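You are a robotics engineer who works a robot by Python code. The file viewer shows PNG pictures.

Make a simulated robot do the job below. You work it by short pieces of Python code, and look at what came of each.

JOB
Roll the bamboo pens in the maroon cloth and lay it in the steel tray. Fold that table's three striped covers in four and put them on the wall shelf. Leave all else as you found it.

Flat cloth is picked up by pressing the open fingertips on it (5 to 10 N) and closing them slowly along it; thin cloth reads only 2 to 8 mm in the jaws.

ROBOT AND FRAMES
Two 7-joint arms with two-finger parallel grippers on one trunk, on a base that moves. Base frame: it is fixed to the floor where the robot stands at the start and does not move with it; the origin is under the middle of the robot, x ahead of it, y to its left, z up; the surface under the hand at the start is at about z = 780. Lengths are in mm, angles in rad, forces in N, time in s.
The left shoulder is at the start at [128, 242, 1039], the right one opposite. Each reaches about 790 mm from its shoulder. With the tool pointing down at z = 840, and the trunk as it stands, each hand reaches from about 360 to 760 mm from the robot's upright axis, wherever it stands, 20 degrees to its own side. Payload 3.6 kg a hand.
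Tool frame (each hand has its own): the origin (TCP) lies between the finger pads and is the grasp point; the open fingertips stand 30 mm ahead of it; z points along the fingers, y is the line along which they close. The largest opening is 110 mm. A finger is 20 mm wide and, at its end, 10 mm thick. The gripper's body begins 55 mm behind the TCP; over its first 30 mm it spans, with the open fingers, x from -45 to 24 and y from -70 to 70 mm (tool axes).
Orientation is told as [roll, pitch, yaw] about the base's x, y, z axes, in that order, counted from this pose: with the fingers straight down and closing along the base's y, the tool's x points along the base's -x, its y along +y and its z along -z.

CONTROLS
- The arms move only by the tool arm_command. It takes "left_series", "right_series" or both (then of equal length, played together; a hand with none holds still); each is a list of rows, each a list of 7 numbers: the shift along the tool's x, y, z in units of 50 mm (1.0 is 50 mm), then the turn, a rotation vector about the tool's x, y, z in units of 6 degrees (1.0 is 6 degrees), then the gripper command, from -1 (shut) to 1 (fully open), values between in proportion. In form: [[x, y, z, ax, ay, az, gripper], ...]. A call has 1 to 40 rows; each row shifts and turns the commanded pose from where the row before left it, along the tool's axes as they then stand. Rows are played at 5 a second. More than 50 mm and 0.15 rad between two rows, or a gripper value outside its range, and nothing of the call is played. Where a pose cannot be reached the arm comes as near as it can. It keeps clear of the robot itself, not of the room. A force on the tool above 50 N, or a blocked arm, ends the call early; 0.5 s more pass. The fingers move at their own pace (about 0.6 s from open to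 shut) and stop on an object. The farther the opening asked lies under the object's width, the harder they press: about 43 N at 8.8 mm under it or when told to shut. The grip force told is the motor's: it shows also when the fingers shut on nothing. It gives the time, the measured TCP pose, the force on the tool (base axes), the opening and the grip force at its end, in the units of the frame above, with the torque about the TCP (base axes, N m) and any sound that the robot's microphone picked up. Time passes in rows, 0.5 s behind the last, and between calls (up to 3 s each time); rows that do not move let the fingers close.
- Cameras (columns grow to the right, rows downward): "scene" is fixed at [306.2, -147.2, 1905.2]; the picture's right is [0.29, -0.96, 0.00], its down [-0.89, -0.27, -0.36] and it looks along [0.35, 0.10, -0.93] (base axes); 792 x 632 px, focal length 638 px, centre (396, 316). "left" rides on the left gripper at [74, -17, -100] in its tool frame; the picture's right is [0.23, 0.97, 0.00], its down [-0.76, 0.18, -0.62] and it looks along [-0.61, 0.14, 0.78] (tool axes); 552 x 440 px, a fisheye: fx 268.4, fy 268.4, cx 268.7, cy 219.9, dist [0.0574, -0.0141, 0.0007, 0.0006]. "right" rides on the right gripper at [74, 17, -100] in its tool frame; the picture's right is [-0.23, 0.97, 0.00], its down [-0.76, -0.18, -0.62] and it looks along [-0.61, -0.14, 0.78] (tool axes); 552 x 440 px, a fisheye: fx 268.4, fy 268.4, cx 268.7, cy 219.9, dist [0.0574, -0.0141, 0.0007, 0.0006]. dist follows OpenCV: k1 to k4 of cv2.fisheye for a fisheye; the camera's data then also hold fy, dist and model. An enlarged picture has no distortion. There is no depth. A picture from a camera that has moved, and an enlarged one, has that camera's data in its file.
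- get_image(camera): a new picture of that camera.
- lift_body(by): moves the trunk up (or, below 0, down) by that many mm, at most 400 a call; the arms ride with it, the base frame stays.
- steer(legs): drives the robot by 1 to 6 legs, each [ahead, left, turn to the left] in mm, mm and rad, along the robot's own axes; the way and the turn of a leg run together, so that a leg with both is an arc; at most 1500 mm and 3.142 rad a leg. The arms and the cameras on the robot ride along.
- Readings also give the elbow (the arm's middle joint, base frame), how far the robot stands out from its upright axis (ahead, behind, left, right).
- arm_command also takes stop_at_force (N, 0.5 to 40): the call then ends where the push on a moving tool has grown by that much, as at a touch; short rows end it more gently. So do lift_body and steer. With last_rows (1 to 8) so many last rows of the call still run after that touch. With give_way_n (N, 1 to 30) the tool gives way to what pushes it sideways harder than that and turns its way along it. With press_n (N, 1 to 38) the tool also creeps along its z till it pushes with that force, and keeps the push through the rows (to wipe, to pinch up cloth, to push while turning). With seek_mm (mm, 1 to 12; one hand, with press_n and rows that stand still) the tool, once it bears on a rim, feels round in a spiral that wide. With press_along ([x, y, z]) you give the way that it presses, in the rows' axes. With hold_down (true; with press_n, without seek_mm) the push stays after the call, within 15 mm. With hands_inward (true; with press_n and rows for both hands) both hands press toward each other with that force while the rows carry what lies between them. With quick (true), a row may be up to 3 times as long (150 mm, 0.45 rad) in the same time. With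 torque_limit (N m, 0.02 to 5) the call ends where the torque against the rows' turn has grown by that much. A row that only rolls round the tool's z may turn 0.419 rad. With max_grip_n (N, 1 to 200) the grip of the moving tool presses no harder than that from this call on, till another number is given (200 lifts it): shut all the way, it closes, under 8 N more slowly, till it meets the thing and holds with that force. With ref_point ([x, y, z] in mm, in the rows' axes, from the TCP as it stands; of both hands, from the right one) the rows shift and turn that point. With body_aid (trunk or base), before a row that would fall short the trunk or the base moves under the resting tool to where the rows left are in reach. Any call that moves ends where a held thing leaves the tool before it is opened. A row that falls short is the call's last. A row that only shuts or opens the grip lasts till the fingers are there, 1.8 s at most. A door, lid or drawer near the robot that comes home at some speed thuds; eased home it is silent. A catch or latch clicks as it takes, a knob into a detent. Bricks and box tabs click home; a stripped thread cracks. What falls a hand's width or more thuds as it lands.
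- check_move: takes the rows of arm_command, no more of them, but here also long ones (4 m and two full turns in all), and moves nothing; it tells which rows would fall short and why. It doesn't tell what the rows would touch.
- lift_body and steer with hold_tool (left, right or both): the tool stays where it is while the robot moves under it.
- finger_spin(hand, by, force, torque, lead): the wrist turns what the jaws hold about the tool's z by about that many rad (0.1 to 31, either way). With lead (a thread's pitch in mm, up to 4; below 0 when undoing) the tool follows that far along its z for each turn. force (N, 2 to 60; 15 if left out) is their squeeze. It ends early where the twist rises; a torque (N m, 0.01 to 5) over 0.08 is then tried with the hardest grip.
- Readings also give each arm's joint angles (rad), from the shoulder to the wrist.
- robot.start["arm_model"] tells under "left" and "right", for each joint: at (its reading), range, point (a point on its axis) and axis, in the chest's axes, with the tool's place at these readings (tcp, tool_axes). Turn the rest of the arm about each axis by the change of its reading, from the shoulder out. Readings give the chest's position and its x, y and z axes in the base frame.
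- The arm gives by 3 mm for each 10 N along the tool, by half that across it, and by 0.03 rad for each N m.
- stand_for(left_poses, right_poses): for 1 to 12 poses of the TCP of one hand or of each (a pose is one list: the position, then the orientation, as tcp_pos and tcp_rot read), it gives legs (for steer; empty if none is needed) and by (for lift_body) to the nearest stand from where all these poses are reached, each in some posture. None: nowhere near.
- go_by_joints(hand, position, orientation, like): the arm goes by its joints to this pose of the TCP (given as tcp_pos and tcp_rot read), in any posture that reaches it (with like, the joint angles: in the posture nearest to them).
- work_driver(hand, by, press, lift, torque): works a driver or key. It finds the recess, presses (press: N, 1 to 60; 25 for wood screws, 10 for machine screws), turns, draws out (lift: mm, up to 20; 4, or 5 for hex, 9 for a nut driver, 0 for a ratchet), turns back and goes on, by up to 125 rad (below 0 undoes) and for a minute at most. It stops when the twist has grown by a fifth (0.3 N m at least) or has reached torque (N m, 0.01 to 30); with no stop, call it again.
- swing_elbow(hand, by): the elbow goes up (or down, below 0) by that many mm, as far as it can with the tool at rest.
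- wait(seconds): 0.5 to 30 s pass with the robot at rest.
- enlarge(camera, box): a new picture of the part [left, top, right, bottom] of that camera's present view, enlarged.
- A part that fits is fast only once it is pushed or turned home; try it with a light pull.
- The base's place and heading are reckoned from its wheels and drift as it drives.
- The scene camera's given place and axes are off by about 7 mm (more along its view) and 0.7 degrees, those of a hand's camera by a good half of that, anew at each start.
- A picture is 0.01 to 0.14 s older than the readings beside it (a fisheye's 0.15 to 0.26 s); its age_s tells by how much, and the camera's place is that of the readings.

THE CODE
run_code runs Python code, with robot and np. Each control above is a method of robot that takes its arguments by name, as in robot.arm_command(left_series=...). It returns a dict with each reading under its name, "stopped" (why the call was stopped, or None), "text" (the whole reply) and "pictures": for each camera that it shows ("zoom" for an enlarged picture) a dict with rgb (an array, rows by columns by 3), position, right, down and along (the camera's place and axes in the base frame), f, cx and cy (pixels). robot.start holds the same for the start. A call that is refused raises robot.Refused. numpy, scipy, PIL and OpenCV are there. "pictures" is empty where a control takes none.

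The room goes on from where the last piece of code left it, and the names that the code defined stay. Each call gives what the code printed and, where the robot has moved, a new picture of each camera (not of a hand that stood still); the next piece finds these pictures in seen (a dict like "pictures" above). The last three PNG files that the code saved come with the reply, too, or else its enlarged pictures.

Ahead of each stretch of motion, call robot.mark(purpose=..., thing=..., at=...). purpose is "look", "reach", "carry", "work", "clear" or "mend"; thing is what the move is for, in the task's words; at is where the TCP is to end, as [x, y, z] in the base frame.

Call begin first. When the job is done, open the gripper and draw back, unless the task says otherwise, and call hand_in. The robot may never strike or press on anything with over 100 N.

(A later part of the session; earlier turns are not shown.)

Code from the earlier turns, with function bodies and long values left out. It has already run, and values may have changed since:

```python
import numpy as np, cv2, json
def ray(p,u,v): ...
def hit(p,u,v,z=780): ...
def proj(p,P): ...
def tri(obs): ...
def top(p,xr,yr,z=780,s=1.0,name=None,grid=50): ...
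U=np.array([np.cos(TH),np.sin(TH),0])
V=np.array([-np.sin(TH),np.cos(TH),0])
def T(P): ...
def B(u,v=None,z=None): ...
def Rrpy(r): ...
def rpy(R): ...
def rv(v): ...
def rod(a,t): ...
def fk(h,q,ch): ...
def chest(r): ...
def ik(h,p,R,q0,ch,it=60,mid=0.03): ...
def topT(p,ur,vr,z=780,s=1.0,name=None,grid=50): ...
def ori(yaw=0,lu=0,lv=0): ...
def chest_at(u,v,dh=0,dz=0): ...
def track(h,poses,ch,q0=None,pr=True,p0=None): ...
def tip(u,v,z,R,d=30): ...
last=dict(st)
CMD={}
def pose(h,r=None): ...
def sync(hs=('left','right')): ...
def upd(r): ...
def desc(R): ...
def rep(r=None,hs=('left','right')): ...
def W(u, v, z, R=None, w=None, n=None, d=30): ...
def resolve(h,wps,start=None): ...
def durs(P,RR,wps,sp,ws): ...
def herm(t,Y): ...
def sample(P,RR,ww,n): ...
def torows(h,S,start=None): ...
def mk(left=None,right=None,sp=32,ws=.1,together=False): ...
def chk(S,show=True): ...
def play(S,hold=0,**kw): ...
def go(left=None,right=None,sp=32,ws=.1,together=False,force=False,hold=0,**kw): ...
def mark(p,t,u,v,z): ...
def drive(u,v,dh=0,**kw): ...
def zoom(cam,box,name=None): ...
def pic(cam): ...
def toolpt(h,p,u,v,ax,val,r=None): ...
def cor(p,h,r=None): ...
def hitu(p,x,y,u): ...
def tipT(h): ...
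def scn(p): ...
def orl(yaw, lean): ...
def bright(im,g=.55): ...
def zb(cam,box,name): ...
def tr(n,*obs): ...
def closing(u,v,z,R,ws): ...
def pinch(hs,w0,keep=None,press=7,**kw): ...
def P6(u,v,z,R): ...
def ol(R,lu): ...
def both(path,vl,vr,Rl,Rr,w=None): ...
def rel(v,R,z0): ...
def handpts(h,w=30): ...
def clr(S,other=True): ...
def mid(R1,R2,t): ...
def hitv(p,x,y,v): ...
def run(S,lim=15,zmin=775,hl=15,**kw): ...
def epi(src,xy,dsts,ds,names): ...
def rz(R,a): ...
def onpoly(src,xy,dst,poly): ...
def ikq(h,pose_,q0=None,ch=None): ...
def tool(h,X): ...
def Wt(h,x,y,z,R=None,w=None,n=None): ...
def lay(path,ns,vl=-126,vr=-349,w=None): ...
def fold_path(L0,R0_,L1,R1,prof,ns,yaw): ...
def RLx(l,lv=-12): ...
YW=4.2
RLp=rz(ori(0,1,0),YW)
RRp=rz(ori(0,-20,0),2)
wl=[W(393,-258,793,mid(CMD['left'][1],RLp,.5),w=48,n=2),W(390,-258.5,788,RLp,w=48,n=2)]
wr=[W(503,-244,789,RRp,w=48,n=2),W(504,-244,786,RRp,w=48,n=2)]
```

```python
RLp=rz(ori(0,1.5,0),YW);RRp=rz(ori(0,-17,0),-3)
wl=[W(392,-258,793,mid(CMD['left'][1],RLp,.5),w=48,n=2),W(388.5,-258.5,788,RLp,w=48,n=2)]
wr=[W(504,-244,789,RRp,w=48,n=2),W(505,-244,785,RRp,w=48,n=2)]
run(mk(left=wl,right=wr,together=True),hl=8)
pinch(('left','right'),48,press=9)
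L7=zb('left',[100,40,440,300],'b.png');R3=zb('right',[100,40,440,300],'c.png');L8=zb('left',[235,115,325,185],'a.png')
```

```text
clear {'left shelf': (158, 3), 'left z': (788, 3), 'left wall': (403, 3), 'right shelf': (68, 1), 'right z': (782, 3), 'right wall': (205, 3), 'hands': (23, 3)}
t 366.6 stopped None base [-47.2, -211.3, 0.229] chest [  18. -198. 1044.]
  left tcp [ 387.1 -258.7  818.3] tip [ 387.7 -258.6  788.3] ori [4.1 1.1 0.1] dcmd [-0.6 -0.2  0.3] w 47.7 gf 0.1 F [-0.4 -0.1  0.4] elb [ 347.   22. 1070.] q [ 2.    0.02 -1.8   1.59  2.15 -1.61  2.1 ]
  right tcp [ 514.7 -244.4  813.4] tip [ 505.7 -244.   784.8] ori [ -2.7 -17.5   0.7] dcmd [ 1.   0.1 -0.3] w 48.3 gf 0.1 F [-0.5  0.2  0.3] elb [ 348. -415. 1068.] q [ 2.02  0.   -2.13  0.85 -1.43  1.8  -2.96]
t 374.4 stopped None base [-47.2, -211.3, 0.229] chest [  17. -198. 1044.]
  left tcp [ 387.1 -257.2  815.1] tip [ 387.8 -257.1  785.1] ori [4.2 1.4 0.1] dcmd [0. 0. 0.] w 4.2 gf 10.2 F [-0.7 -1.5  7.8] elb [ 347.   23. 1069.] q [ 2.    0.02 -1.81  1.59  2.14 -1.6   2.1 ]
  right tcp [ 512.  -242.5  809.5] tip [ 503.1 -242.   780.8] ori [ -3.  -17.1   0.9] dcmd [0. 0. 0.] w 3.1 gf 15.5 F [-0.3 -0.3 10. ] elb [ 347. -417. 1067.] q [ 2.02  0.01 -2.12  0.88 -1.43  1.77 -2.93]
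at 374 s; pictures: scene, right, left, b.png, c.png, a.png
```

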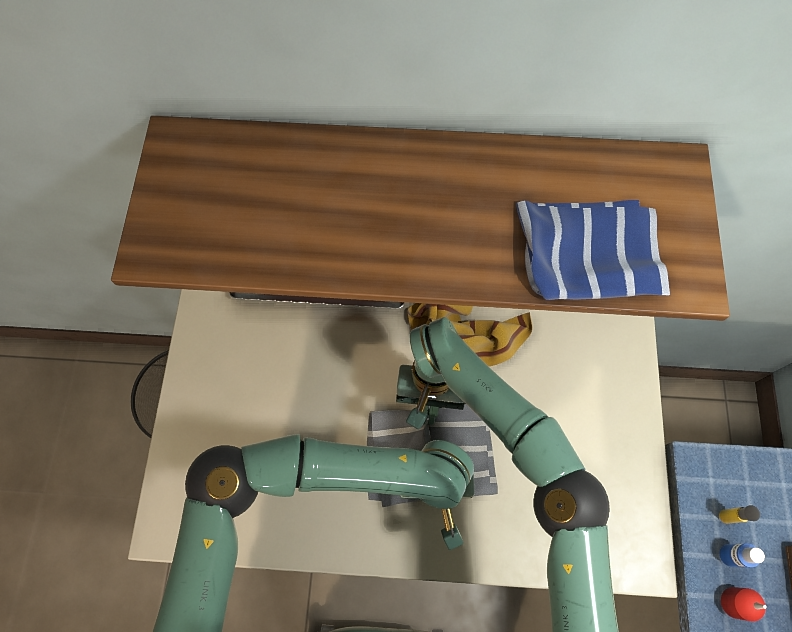

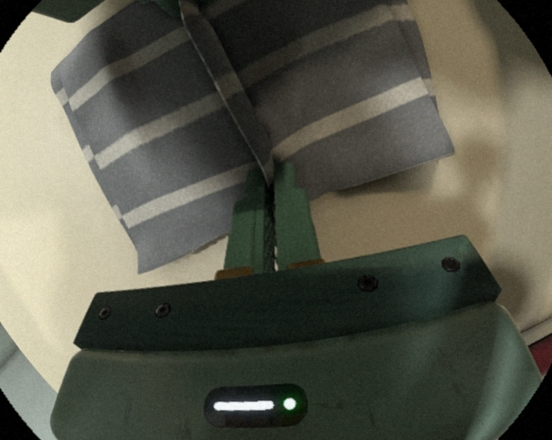

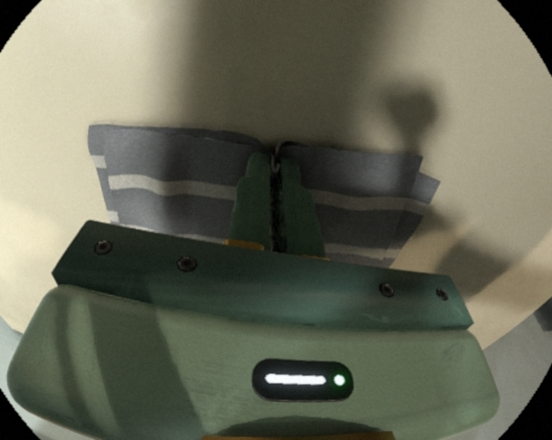

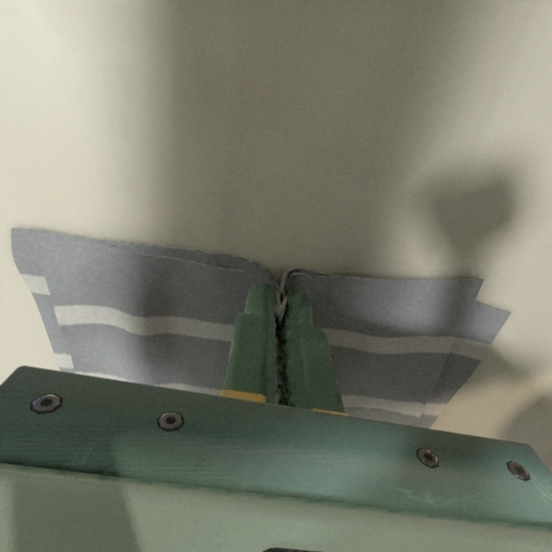

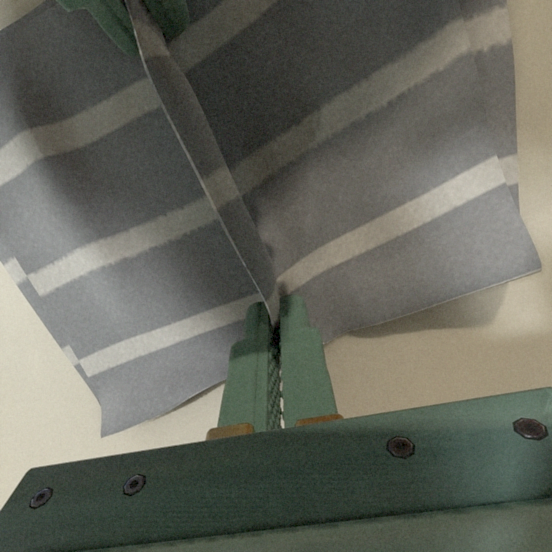

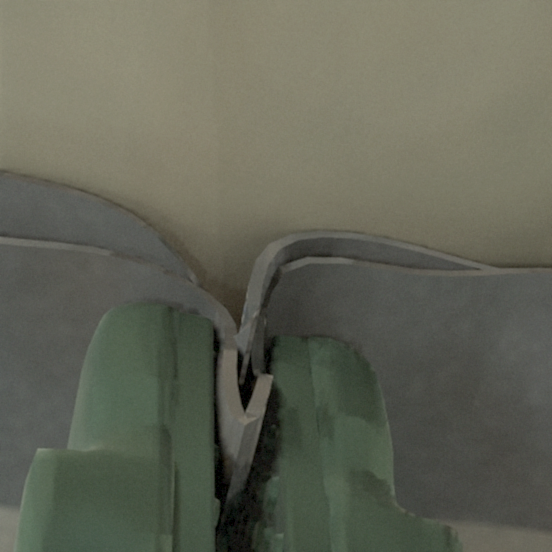

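```python
tl=tipT('left');trr=tipT('right');SP=np.linalg.norm((trr-tl)[:2]);AZ=np.degrees(np.arctan2(*(trr-tl)[[1,0]]));print(SP,AZ)
Gl=ori(-90,0,-1.5);Gr=ori(-90,0,17)
def pair(u,v,z,az,lean=0,tw=(0,0),n=None,sp=None,w=None,dzl=4):
    sp=sp or SP;d=np.array([np.cos(np.radians(az)),np.sin(np.radians(az))])*sp/2
    return (W(u-d[0],v-d[1],z+dzl,ol(rz(Gl,az+90+tw[0]),lean),n=n,w=w),W(u+d[0],v+d[1],z,ol(rz(Gr,az+90+tw[1]),lean),n=n,w=w))
def pairS(L,**k): return mk(left=[x[0] for x in L],right=[x[1] for x in L],together=True,**k)
mark('work','grey striped cover',415,-230,960)
S=pairS([pair(444,-249.5,832,AZ,0,(-3,-10.5),n=4),pair(425,-245,885,-15,0,(-2,-5),n=5),pair(420,-232,935,-55,4,n=6),pair(430,-222,985,-90,12,n=6)],ws=.12)
clr(S);chk(S)
for h in S: track(h,[(s[0],s[1]) for s in S[h][4::5]+[S[h][-1]]],chest(last),last[h+'_joint angles'])
```

```text
116.31243578232213 7.4507440721631895
clear {'left shelf': (110, 20), 'left z': (788, 0), 'left wall': (365, 20), 'right shelf': (0, 6), 'right z': (780, 0), 'right wall': (207, 0), 'hands': (16, 12)}
check 21 rows: every row is in reach
left [ 383. -255.  878.] q [ 2.12  0.04 -1.74  1.62  2.29 -1.68  2.1 ] err 0 0.00 w0 elb [ 340.   29. 1109.] wr [ 378. -255. 1068.]
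left [ 370. -223.  928.] q [ 2.16  0.16 -1.62  1.75  2.39 -1.83  1.76] err 0 0.00 w0 elb [ 335.   66. 1124.] wr [ 363. -222. 1118.]
left [ 384. -184.  969.] q [ 2.13  0.29 -1.47  1.8   2.45 -2.04  1.25] err 0 0.00 w0 elb [ 332.  105. 1119.] wr [ 368. -180. 1158.]
left [ 421. -164. 1016.] q [ 2.1   0.31 -1.31  1.73  2.46 -2.27  0.71] err 0 0.00 w0 elb [ 331.  112. 1114.] wr [ 383. -159. 1202.]
left [ 424. -163. 1018.] q [ 2.1   0.31 -1.3   1.72  2.46 -2.29  0.68] err 0 0.00 w0 elb [ 332.  111. 1113.] wr [ 384. -158. 1204.]
right [ 509. -244.  872.] q [ 2.14  0.04 -2.1   0.93 -1.42  1.88 -2.94] err 0 0.00 w0 elb [ 341. -425. 1105.] wr [ 564. -248. 1054.]
right [ 484. -267.  923.] q [ 2.32  0.21 -2.13  1.23 -1.23  1.71 -2.47] err 0 0.00 w0 elb [ 322. -481. 1158.] wr [ 533. -291. 1105.]
right [ 456. -287.  964.] q [ 2.49  0.43 -2.11  1.57 -1.19  1.45 -1.75] err 0 0.00 w0 elb [ 285. -545. 1195.] wr [ 475. -332. 1147.]
right [ 426. -289. 1011.] q [ 2.72  0.55 -2.13  1.9  -1.25  1.16 -0.88] err 0 0.00 w0 elb [ 232. -582. 1236.] wr [ 391. -345. 1189.]
right [ 424. -289. 1013.] q [ 2.73  0.56 -2.13  1.91 -1.26  1.15 -0.83] err 0 0.00 w0 elb [ 229. -583. 1238.] wr [ 386. -344. 1191.]
at 374 s; pictures: scene
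```

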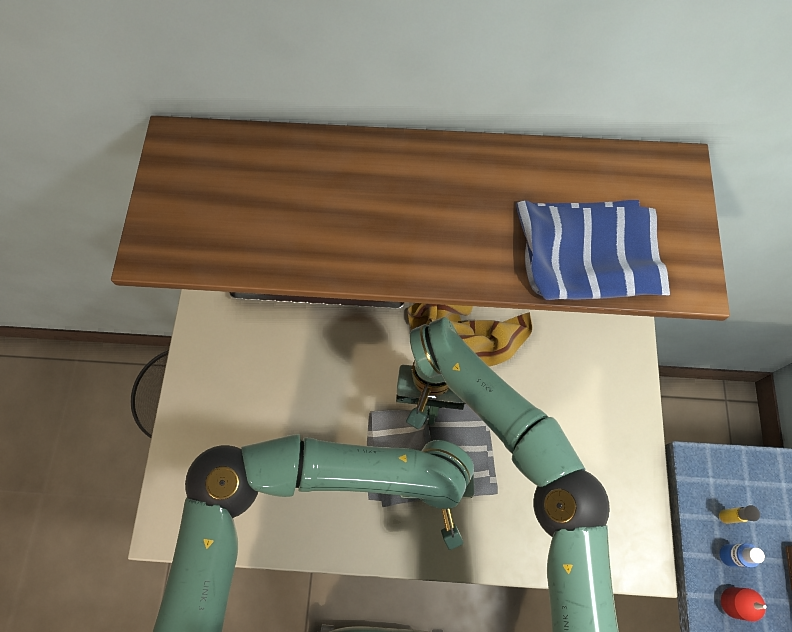

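```python
Gl=ori(-90,0,-8);Gr=ori(-90,0,10.5)
S=pairS([pair(436,-250,828,AZ,0,(-3,-10.5),n=4),pair(405,-246,878,-12,0,(-2,-5),n=5),pair(405,-232,932,-55,4,n=6),pair(425,-222,985,-90,12,n=6)],ws=.12)
run(S,hl=10,hold=1)
L7=zb('left',[100,0,440,300],'b.png');R3=zb('right',[100,0,440,300],'c.png');S3=zoom('scene',[330,370,530,530],'a.png')
```

```text
clear {'left shelf': (115, 20), 'left z': (787, 0), 'left wall': (369, 20), 'right shelf': (6, 6), 'right z': (780, 0), 'right wall': (211, 0), 'hands': (12, 12)}
Traceback (most recent call last):
  File "code173", line 3, in <module>
    run(S,hl=10,hold=1)
    ~~~^^^^^^^^^^^^^^^^
  File "code119", line 4, in run
    if bad: raise RuntimeError('too close: %s'%bad)
            ^^^^^^^^^^^^^^^^^^^^^^^^^^^^^^^^^^^^^^^
RuntimeError: too close: ['right shelf']
at 374 s; pictures: none, as the robot has not moved
```

```python
Gl=ori(-90,0,-9);Gr=ori(-90,0,11)
S=pairS([pair(430,-250,822,AZ,0,(-3,-10.5),n=4),pair(388,-246,868,-12,0,(-2,-5),n=5),pair(395,-232,930,-55,4,n=6),pair(425,-222,985,-90,12,n=6)],ws=.12)
run(S,hl=10,hold=1)
L7=zb('left',[100,0,440,300],'b.png');R3=zb('right',[100,0,440,300],'c.png');S3=zoom('scene',[330,370,530,530],'a.png')
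```

```text
clear {'left shelf': (115, 20), 'left z': (786, 0), 'left wall': (369, 20), 'right shelf': (21, 6), 'right z': (779, 0), 'right wall': (211, 0), 'hands': (14, 12)}
t 379.1 stopped None base [-47.2, -211.3, 0.229] chest [  18. -198. 1044.]
  left tcp [ 419.5 -158.9 1017.3] tip [ 425.6 -163.6  988.3] ori [-90.7  11.7  -9.1] dcmd [ 0.7  0.2 -0.7] w 4.0 gf 9.8 F [-0.3 -0.4  0. ] elb [ 327.  138. 1103.] q [ 2.07  0.39 -1.26  1.8   2.38 -2.12  0.58]
  right tcp [ 420.8 -286.2 1013.7] tip [ 426.7 -280.4  984.9] ori [-88.7  11.4  11.2] dcmd [ 1.9 -0.3 -0.1] w 3.1 gf 14.8 F [-0.4  0.3  0.3] elb [ 254. -581. 1214.] q [ 2.6   0.56 -1.92  1.89 -1.51  1.42 -0.78]
at 380 s; pictures: scene, right, left, b.png, c.png, a.png
```

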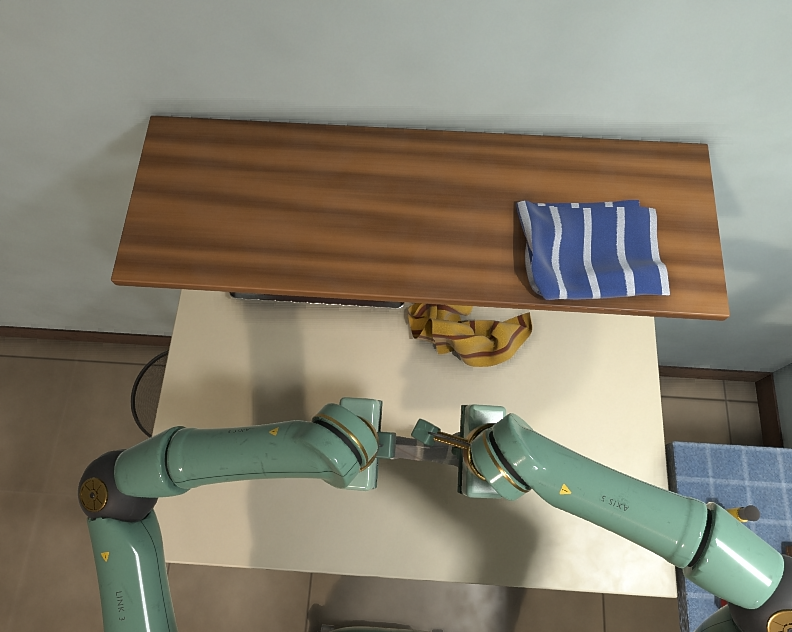

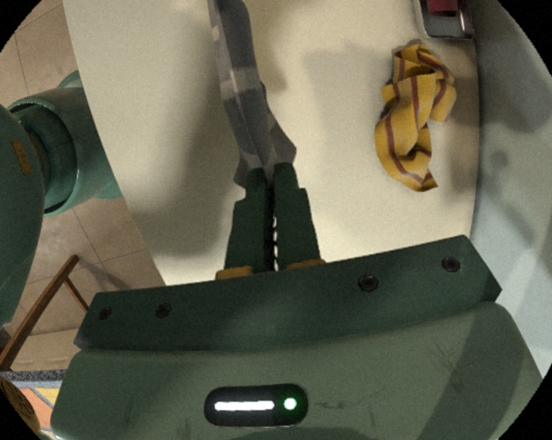

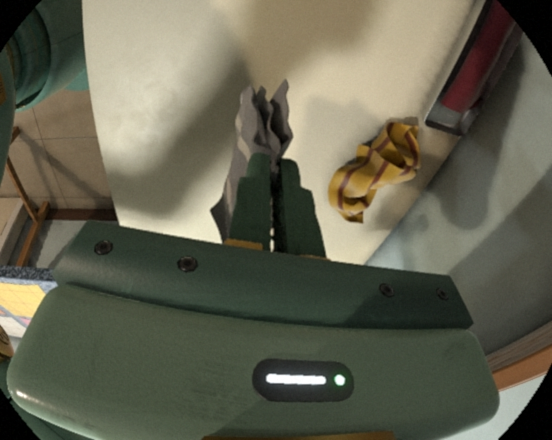

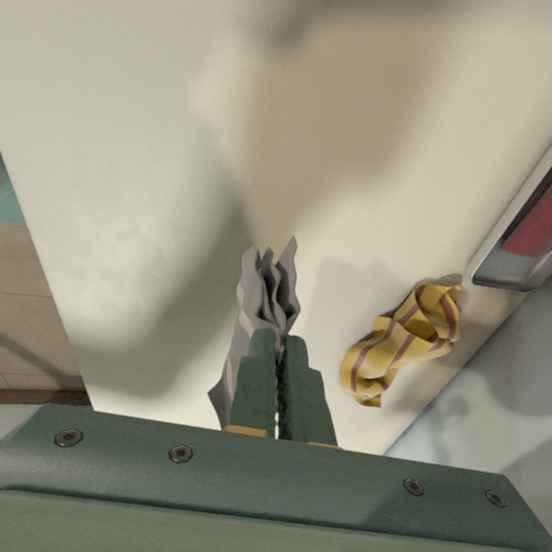

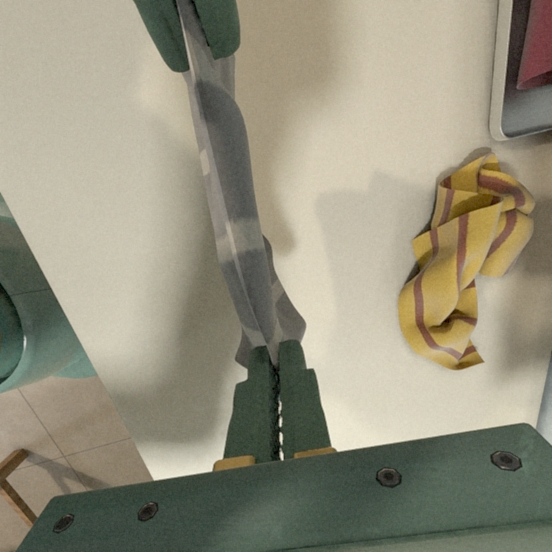

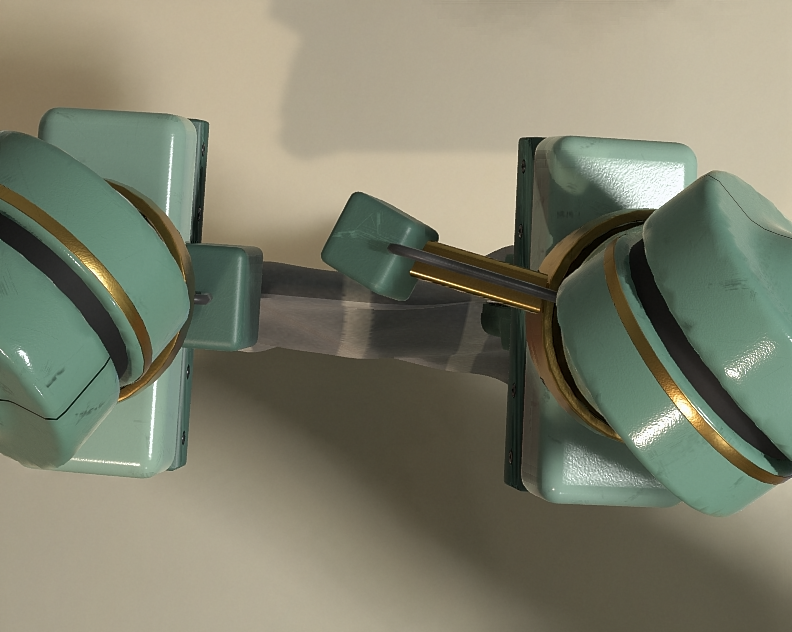

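```python
YA=cor(zb('left',[315,105,435,230],'a.png'),'left');YB=cor(zb('right',[345,35,490,200],'b.png'),'right');YS=zoom('scene',[400,285,540,385],'c.png')
```

```text
at 380 s; pictures: a.png, b.png, c.png
```

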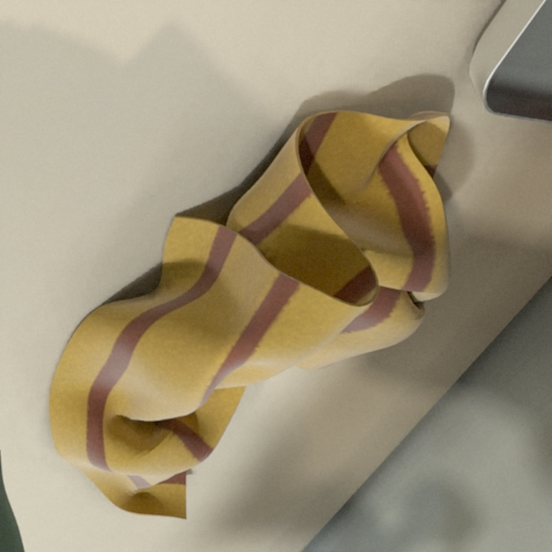

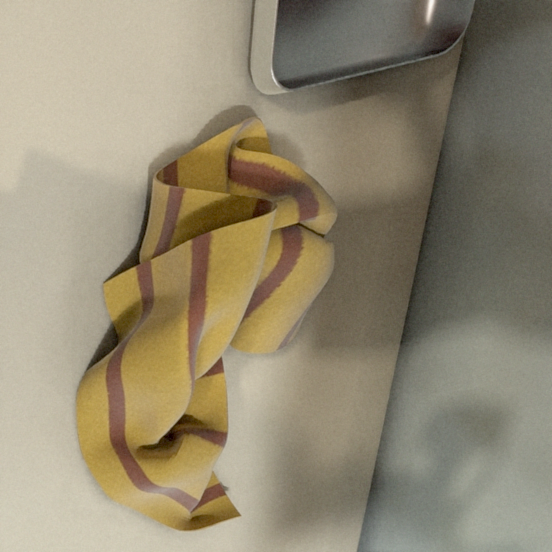

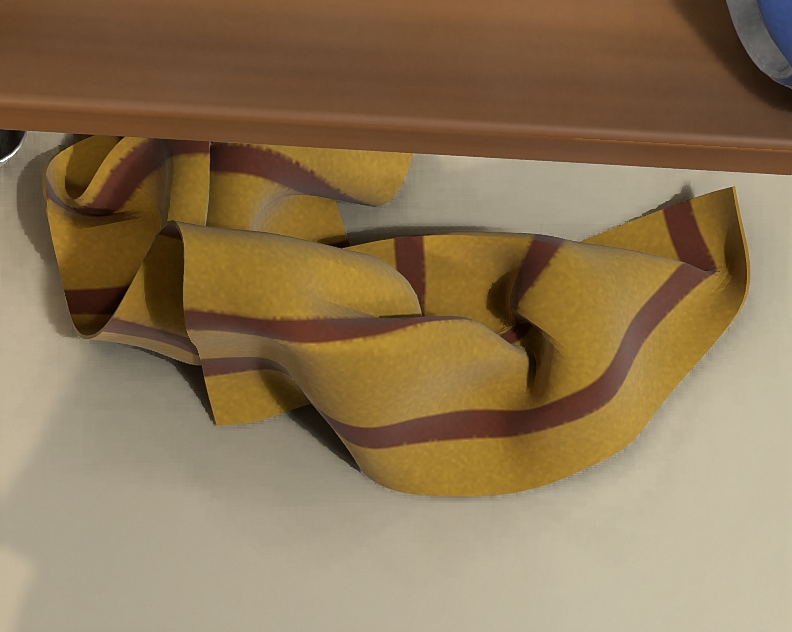

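```python
mark('carry','grey striped cover',590,-222,1310)
run(pairS([pair(440,-222,1090,-90,35),pair(465,-222,1200,-90,53),pair(500,-222,1295,-90,63)],sp=34),hl=10)
drive(25,-215)
S3=zoom('scene',[280,120,620,390],'a.png');L7=zb('left',[60,0,480,340],'b.png');R3=zb('right',[60,0,480,340],'c.png')
```

```text
clear {'left shelf': (115, 1), 'left z': (990, 0), 'left wall': (330, 13), 'right shelf': (115, 1), 'right z': (986, 0), 'right wall': (330, 13), 'hands': (16, 11)}
t 383.2 stopped None base [-47.2, -211.3, 0.229] chest [  18. -198. 1044.]
  left tcp [ 476.  -159.4 1311.6] tip [ 502.3 -164.1 1298. ] ori [-95.9  62.2 -11.1] dcmd [ 2.4 -0.2 -0.9] w 4.0 gf 9.5 F [-0.4 -0.5  0.3] elb [ 296.   88. 1207.] q [ 2.4   0.22 -0.98  1.48  1.81 -2.21  0.2 ]
  right tcp [ 477.  -286.8 1308.5] tip [ 503.2 -280.9 1295. ] ori [-82.9  61.8  13.9] dcmd [ 3.3 -0.9  0.1] w 3.1 gf 15.1 F [-0.6  0.1 -0.1] elb [ 222. -563. 1257.] q [ 2.74  0.5  -1.49  1.58 -2.17  1.63 -1.  ]
t 386.0 stopped None base [75.0, -207.0, 0.229] chest [ 136. -218. 1044.]
  left tcp [ 594.5 -179.4 1311.3] tip [ 620.8 -184.1 1297.7] ori [-95.9  62.2 -11.1] dcmd [0. 0. 0.] w 4.0 gf 9.5 F [-0.4 -0.6  0.3] elb [ 414.   68. 1207.] q [ 2.4   0.22 -0.98  1.48  1.8  -2.21  0.2 ]
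  right tcp [ 595.3 -306.9 1307.5] tip [ 621.5 -301.  1294. ] ori [-82.9  61.8  13.9] dcmd [0. 0. 0.] w 3.1 gf 15.0 F [-0.4  0.4 -0.2] elb [ 340. -583. 1257.] q [ 2.74  0.5  -1.49  1.58 -2.17  1.63 -1.  ]
at 387 s; pictures: scene, right, left, a.png, b.png, c.png
```

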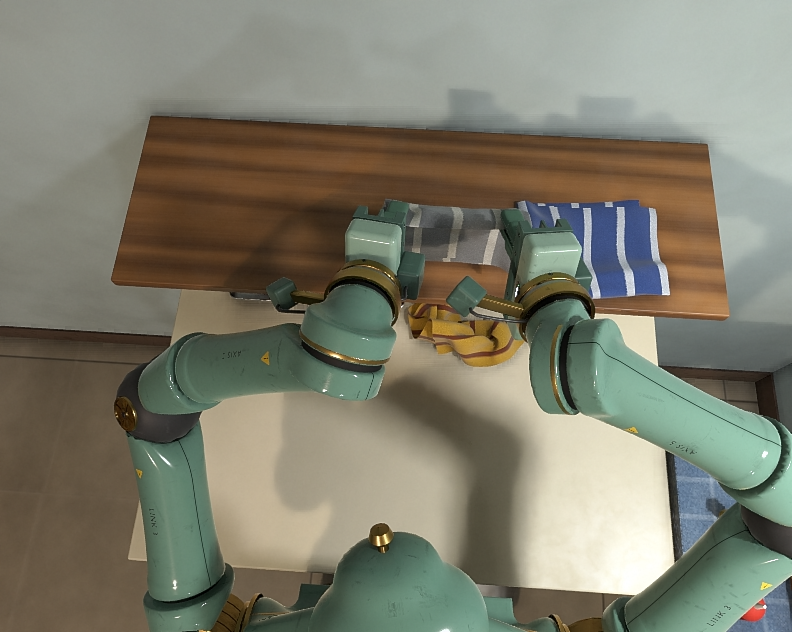

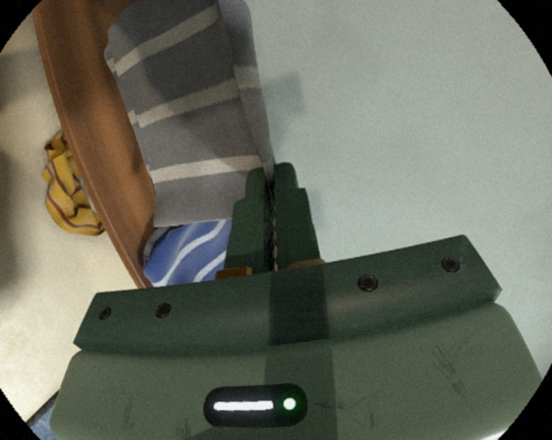

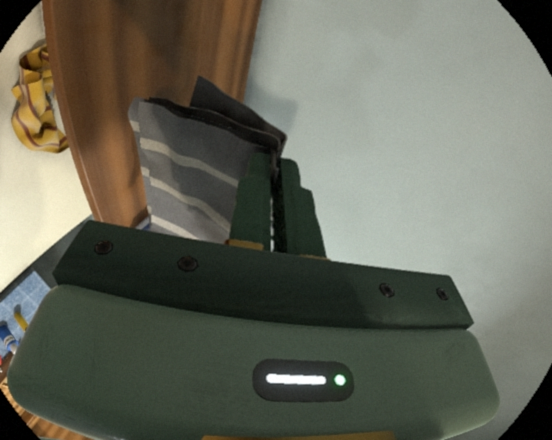

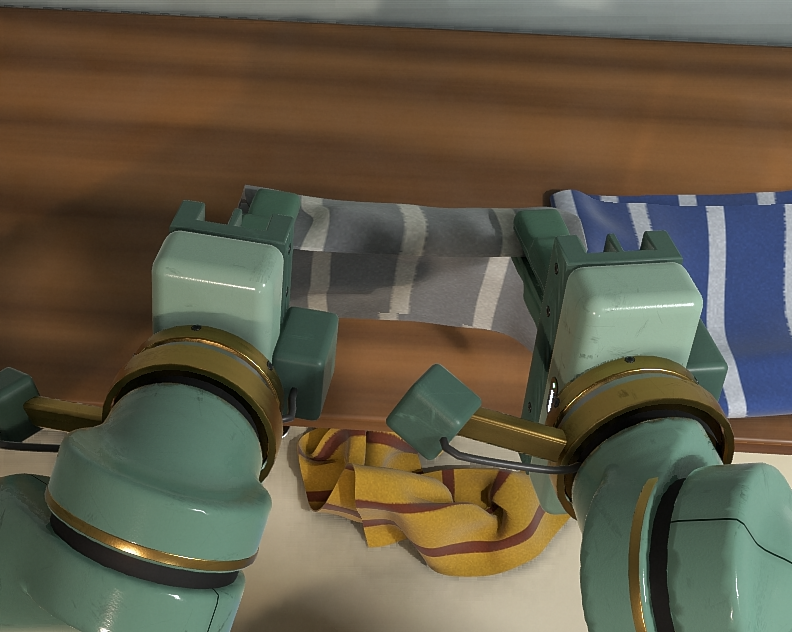

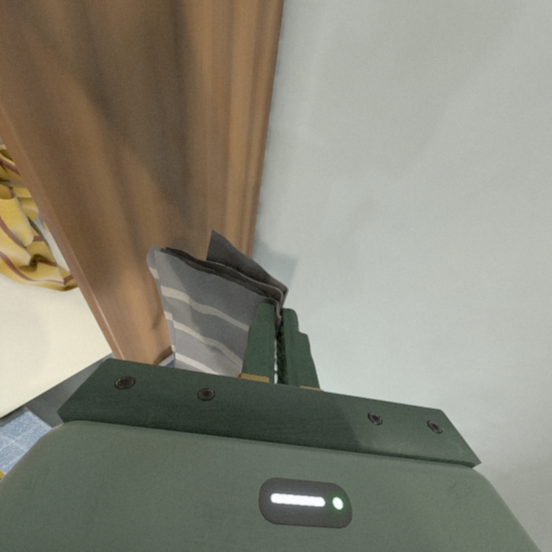

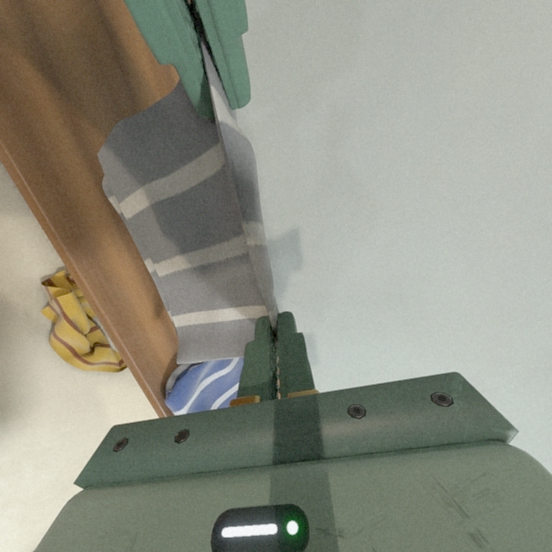

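```python
s3=scn(S3);s3['position']=s3['position']+6.6*U-6*V
r3=cor(R3,'right');l7=cor(L7,'left')
tr('mid stripe',(r3,150,265),(s3,392,316));tr('right stripe',(r3,175,322),(s3,482,327));tr('mid stripe l/r',(r3,150,265),(l7,167,317));tr('left stripe',(r3,112,200),(l7,153,272))
tr('near corner',(r3,104,150),(l7,150,248))
p,R=pose('right');print(proj(s3,p+R@[10,0,30]),proj(s3,p+R@[10,-11,30]),proj(s3,p+R@[10,11,30]))
print(T(hit(s3,553,192,z=1146)))
```

```text
mid stripe [ 628.9 -243.2 1176.9] [4.7 4.7]
right stripe [ 648.2 -300.3 1139.2] [0. 0.]
mid stripe l/r [ 617.  -240.9 1189.7] [0.1 0.1]
left stripe [ 614.  -195.5 1185. ] [0.8 0.8]
near corner [ 613.1 -172.2 1194.9] [3.2 3.2]
[505.72 232.87] [502.68 252.58] [508.83 212.73]
[ 735.82 -340.2  1146.  ]
at 387 s; pictures: none, as the robot has not moved
```

```python
mark('carry','grey striped cover',616,-224,1174)
vc=-224
L=[pair(786,vc,1278,-90,64,n=7),pair(780,vc,1262,-90,63,n=3),pair(755,vc,1243,-90,61,n=3),pair(724,vc,1220,-90,59,n=3),pair(690,vc,1191,-90,56,n=3),pair(658,vc,1166,-90,53,n=3),pair(640,vc,1154.5,-90,52,n=2,dzl=5)]
run(pairS(L),lim=0,hl=10,hold=1)
S3=zoom('scene',[330,150,570,340],'a.png');L7=zb('left',[130,0,430,260],'b.png');R3=zb('right',[130,0,430,260],'c.png')
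```

```text
clear {'left shelf': (7, 23), 'left z': (1151, 23), 'left wall': (44, 6), 'right shelf': (1, 23), 'right z': (1145, 23), 'right wall': (44, 6), 'hands': (16, 6)}
t 392.8 stopped None base [75.0, -207.0, 0.229] chest [ 136. -218. 1044.]
  left tcp [ 616.2 -161.2 1177.5] tip [ 639.5 -165.8 1159.2] ori [-94.2  51.4 -10.3] dcmd [-0.4 -0.  -0.2] w 4.0 gf 9.9 F [-0.1 -0.5  1.3] elb [ 439.  108. 1134.] q [ 2.15  0.35 -1.04  1.73  1.84 -2.18  0.34]
  right tcp [ 616.  -287.5 1173.1] tip [ 639.2 -281.9 1155. ] ori [-84.7  51.4  12.6] dcmd [-0.8  0.3  0.5] w 3.1 gf 14.6 F [-0.4  0.2  0.2] elb [ 379. -589. 1214.] q [ 2.54  0.52 -1.56  1.78 -2.21  1.58 -0.79]
at 393 s; pictures: scene, right, left, a.png, b.png, c.png
```

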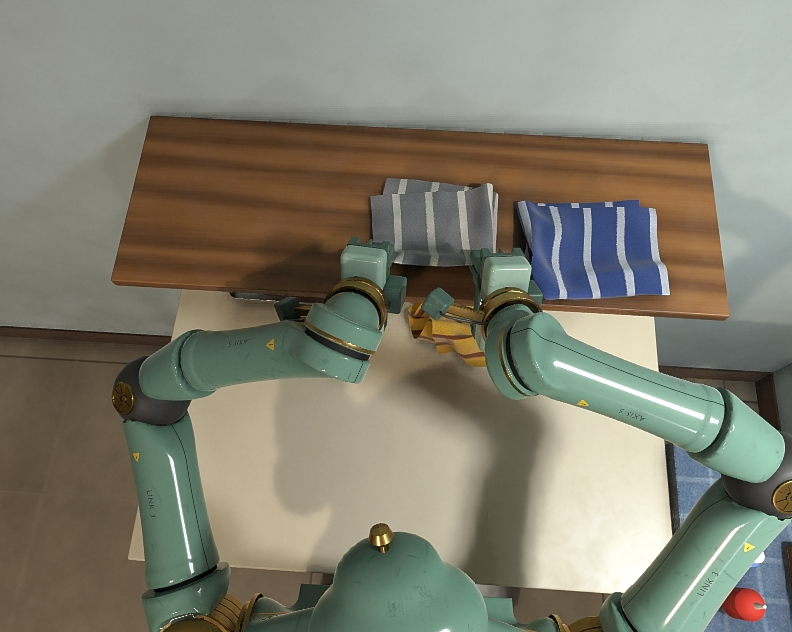

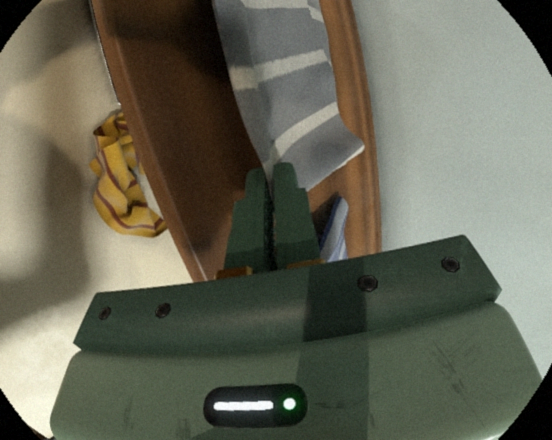

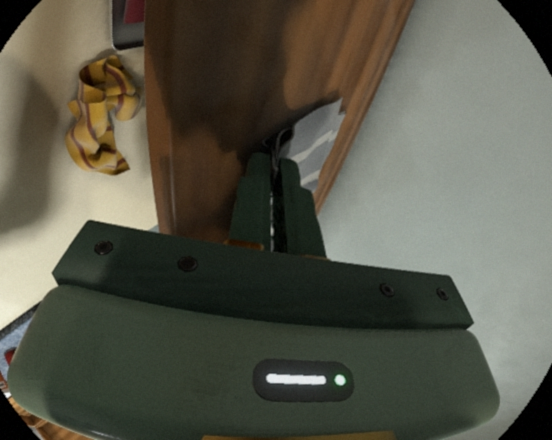

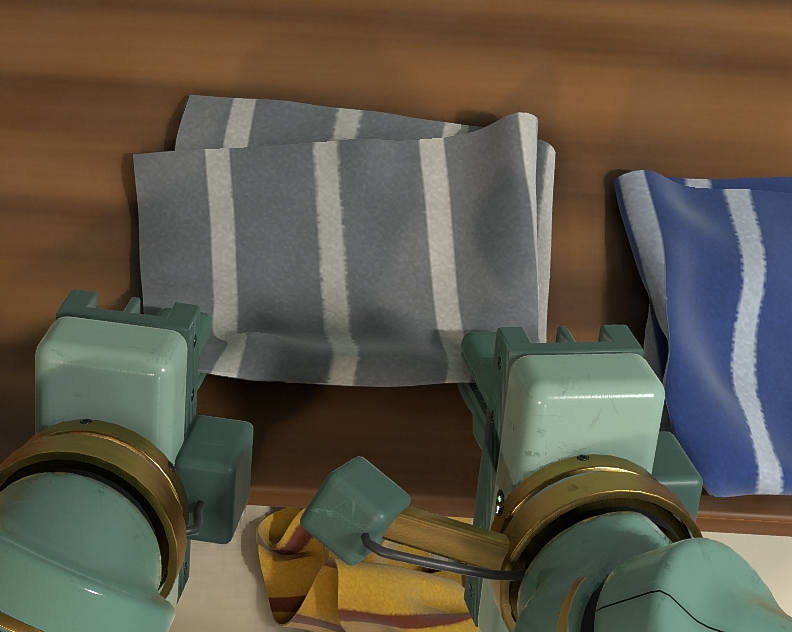

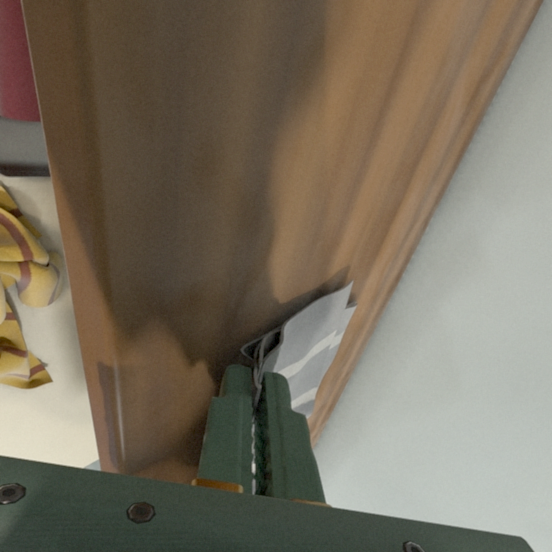

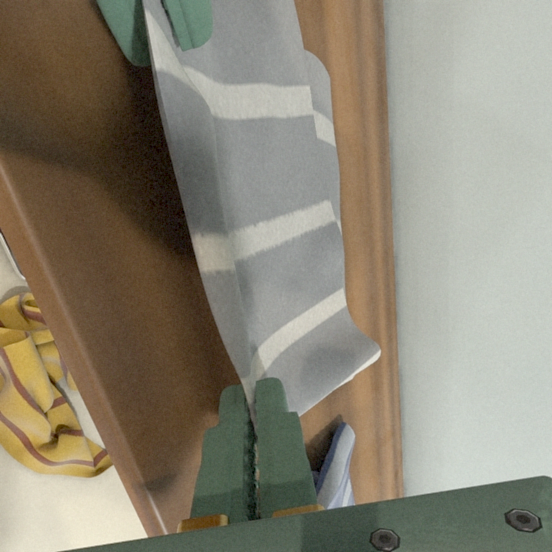

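```python
mark('clear','grey striped cover',520,-224,1228)
L=[pair(639.5,vc,1157,-90,52,n=1,w=12,dzl=5),pair(639,vc,1159,-90,52,n=2,w=18,dzl=5),pair(612,vc,1163,-90,52,n=3,dzl=5),pair(545,vc,1208,-90,52,n=3,w=30)]
run(pairS(L),lim=0,hl=10)
S3=zoom('scene',[330,150,570,340],'a.png');L7=zb('left',[200,0,420,220],'b.png');R3=zb('right',[200,0,420,220],'c.png')
```

```text
clear {'left shelf': (3, 1), 'left z': (1147, 1), 'left wall': (184, 1), 'right shelf': (0, 0), 'right z': (1142, 1), 'right wall': (184, 2), 'hands': (16, 0)}
t 395.0 stopped None base [75.0, -207.0, 0.229] chest [ 136. -218. 1044.]
  left tcp [ 520.7 -160.7 1230.4] tip [ 544.1 -165.3 1212.1] ori [-94.2  51.5 -10.3] dcmd [-0.9  0.5  0.2] w 30.0 gf 0.0 F [-0.1 -0.6  0.4] elb [ 394.  124. 1212.] q [ 2.46  0.41 -1.12  1.85  2.2  -2.25  0.58]
  right tcp [ 520.4 -288.1 1226.7] tip [ 543.6 -282.3 1208.6] ori [-84.7  51.2  12.7] dcmd [-1.4 -0.2  0.6] w 30.0 gf 0.0 F [-0.2  0.1  0.3] elb [ 335. -597. 1253.] q [ 2.74  0.55 -1.47  1.9  -2.09  1.77 -0.78]
at 395 s; pictures: scene, right, left, a.png, b.png, c.png
```

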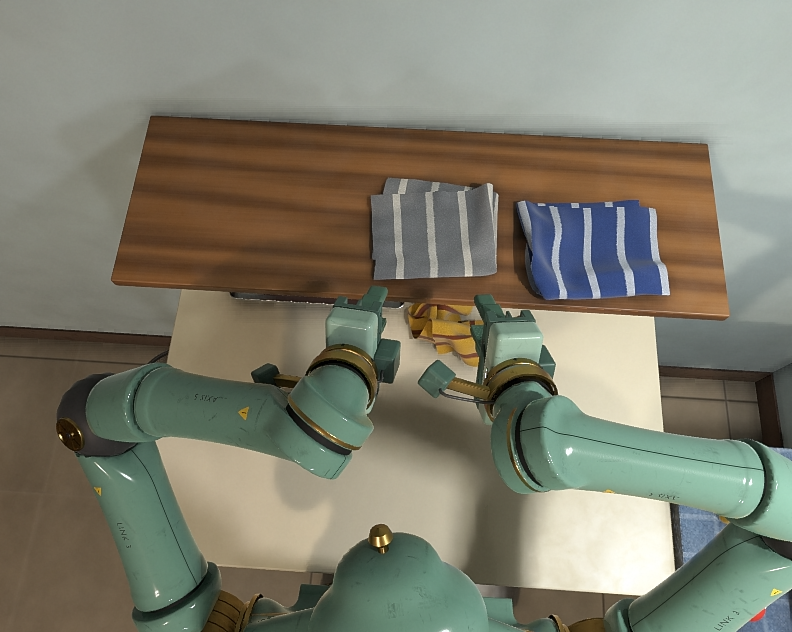

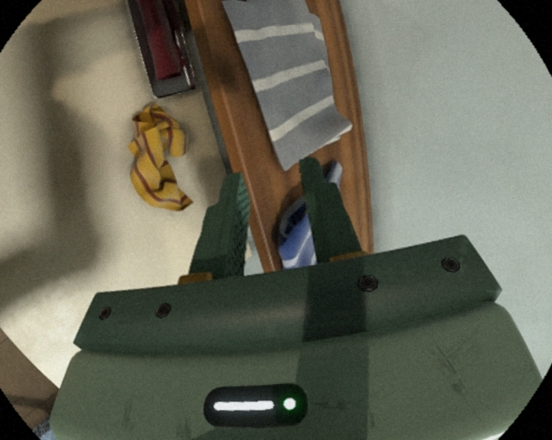

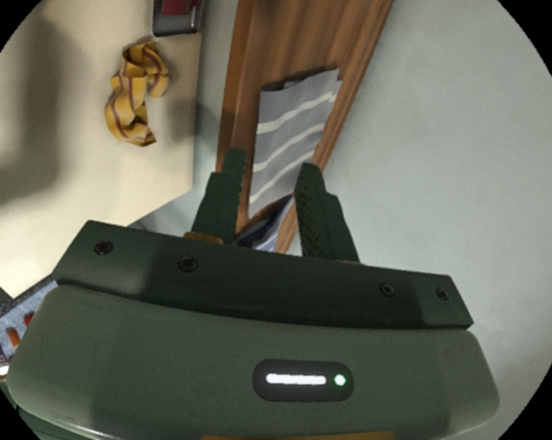

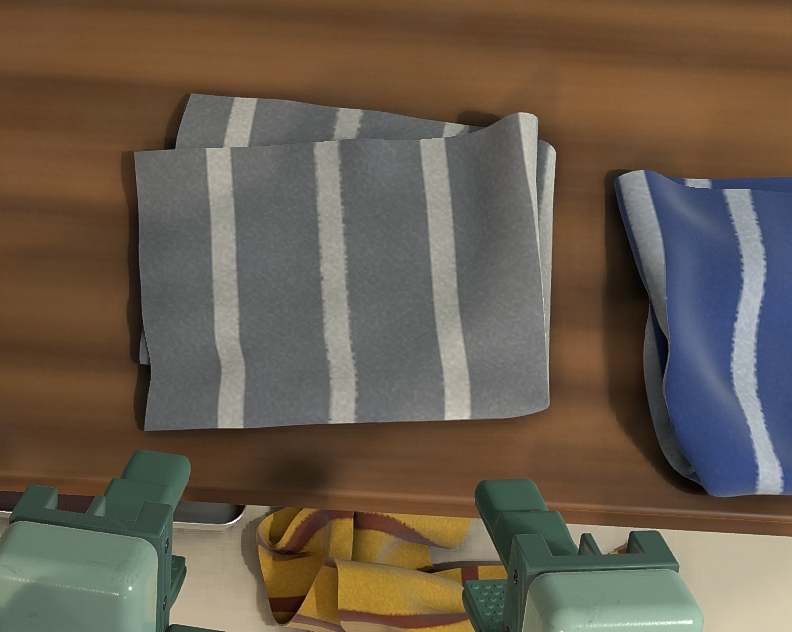

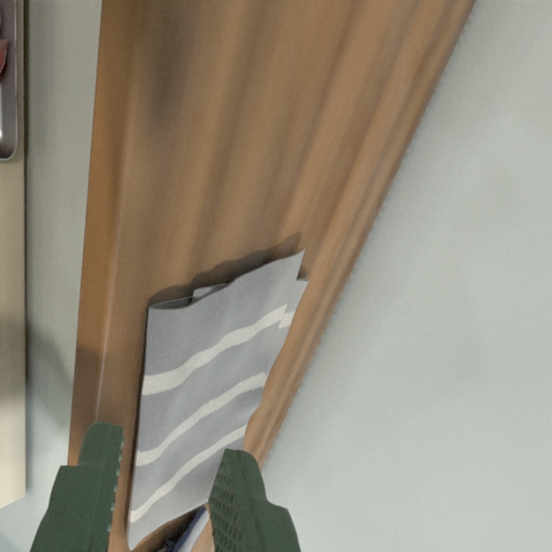

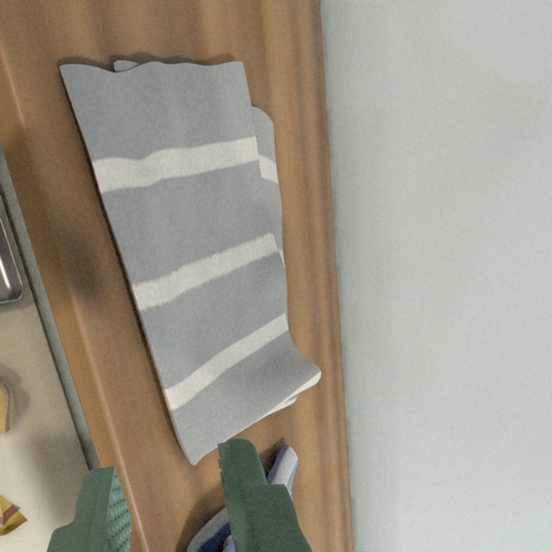

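```python
ys=scn(YS);ys['position']=ys['position']+5*U-5*V
tr('P',(YA,175,216),(YB,104,283),(ys,216,424));tr('P lr',(YA,175,216),(YB,104,283))
tr('P stripe',(YA,228,231),(YB,145,262),(ys,203,368))
tr('P stripe2',(YA,289,280),(YB,203,235),(ys,186,321))
tr('Q',(YA,186,518),(YB,241,516),(ys,735,187));tr('Q lr',(YA,186,518),(YB,241,516))
tr('Q stripe',(YA,186,477),(YB,220,489),(ys,677,205))
tr('tip3',(YA,190,472),(YB,227,488),(ys,688,186))
YA2=cor(zb('left',[90,30,185,155],'a.png'),'left');YB2=cor(zb('right',[110,95,210,220],'b.png'),'right');YB3=cor(zb('right',[150,175,205,220],'c.png'),'right')
```

```text
P [ 627.9 -255.1  775.2] [3.  4.1 2.5]
P lr [ 622.9 -251.8  781.9] [2.9 2.9]
P stripe [ 641.2 -248.9  793. ] [3.1 4.  2.8]
P stripe2 [ 641.9 -241.2  835.6] [3.2 3.9 2.6]
Q [ 716.4 -421.7  795.6] [5.8 4.8 3.2]
Q lr [ 708.6 -413.2  804.2] [4.7 4.7]
Q stripe [ 714.6 -405.8  778.9] [6.2 6.1 2.7]
tip3 [ 725.5 -410.9  770.4] [5. 5. 3.]
at 395 s; pictures: a.png, b.png, c.png
```

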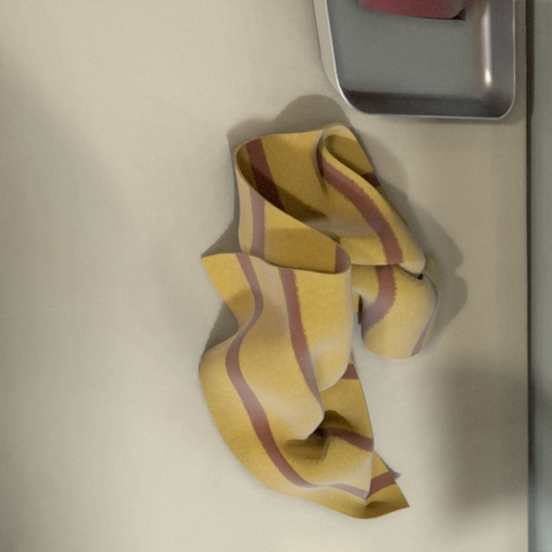

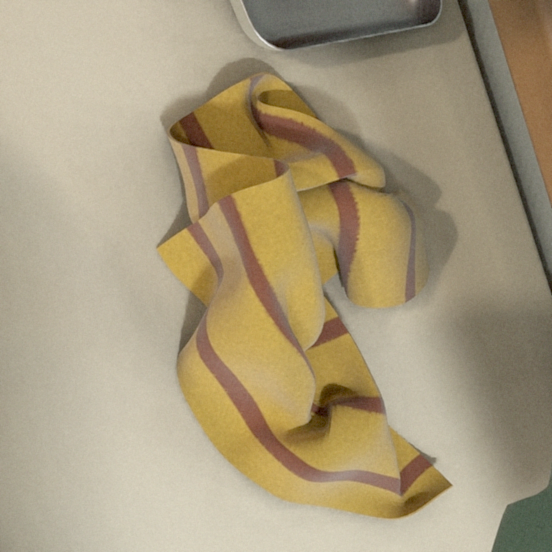

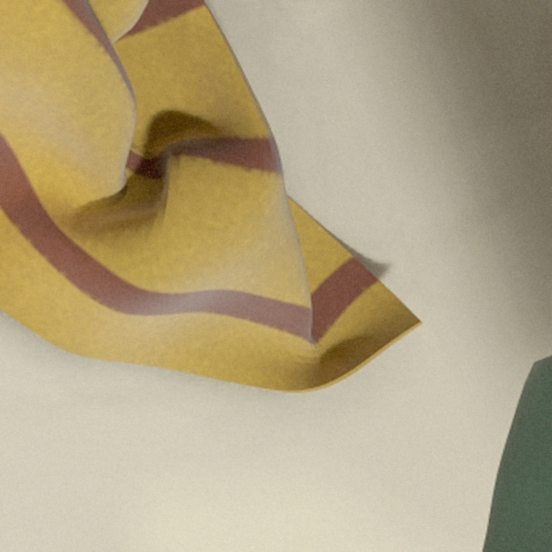

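```python
mark('reach','yellow striped cover',707,-426,812)
RQ=ori(0,-2,27);Rc=CMD['right'][1]
wr=[W(505,-360,1070,mid(Rc,RQ,.25),w=30),W(535,-420,880,mid(Rc,RQ,.65),w=30),W(695,-435,828,RQ,w=30)]
S=mk(right=wr,sp=36,ws=.12);clr(S);chk(S)
track('right',[(s[0],s[1]) for s in S['right'][3::4]+[S['right'][-1]]]+[tip(706,-412,786,RQ)],chest(last),last['right_joint angles'])
run(S)
Q1=cor(zb('right',[180,40,380,240],'a.png'),'right');Q1l=cor(zb('left',[110,100,190,170],'b.png'),'left');S3=zoom('scene',[460,290,580,380],'c.png')
```

```text
clear {'right shelf': (14, 13), 'right z': (816, 17), 'right wall': (82, 17), 'hands': (20, 0)}
check 18 rows: right hand would fall short: row 17, 18 (row 17: joint 7 at its end (1 is at the shoulder); short by 28.0 mm and 0.07 rad; another posture of the arm reaches the last pose; with body_aid the robot looks for a place from which the rows are in reach)
right [ 498. -340. 1149.] q [ 2.61  0.84 -1.45  2.22 -2.01  1.61 -0.86] err 0 0.00 w0 elb [ 323. -673. 1193.] wr [ 364. -397. 1271.]
right [ 488. -396. 1025.] q [ 2.33  1.21 -1.53  2.43 -1.92  1.3  -1.27] err 0 0.00 w0 elb [ 277. -741. 1099.] wr [ 386. -480. 1161.]
right [ 526. -436.  904.] q [ 2.07  1.26 -1.71  2.2  -1.71  1.1  -2.05] err 0 0.00 w0 elb [ 276. -748. 1057.] wr [ 471. -534. 1057.]
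right [ 658. -447.  862.] q [ 1.89  0.81 -1.62  1.37 -1.57  1.49 -2.98] err 2 0.02 w8 elb [ 391. -664. 1039.] wr [ 650. -535. 1029.]
right [ 696. -449.  855.] q [ 1.98  0.73 -1.8   1.21 -1.46  1.43 -2.98] err 14 0.20 w73 elb [ 405. -647. 1024.] wr [ 674. -540. 1027.]
right [ 707. -426.  813.] q [ 1.9   0.64 -1.8   1.13 -1.45  1.35 -2.98] err 15 0.19 w72 elb [ 418. -626. 1004.] wr [ 686. -518.  987.]
clear {'right shelf': (14, 13), 'right z': (816, 17), 'right wall': (82, 17), 'hands': (20, 0)}
Traceback (most recent call last):
  File "code181", line 6, in <module>
    run(S)
    ~~~^^^
  File "code119", line 4, in run
    if bad: raise RuntimeError('too close: %s'%bad)
            ^^^^^^^^^^^^^^^^^^^^^^^^^^^^^^^^^^^^^^^
RuntimeError: too close: ['right shelf']
at 395 s; pictures: scene
```

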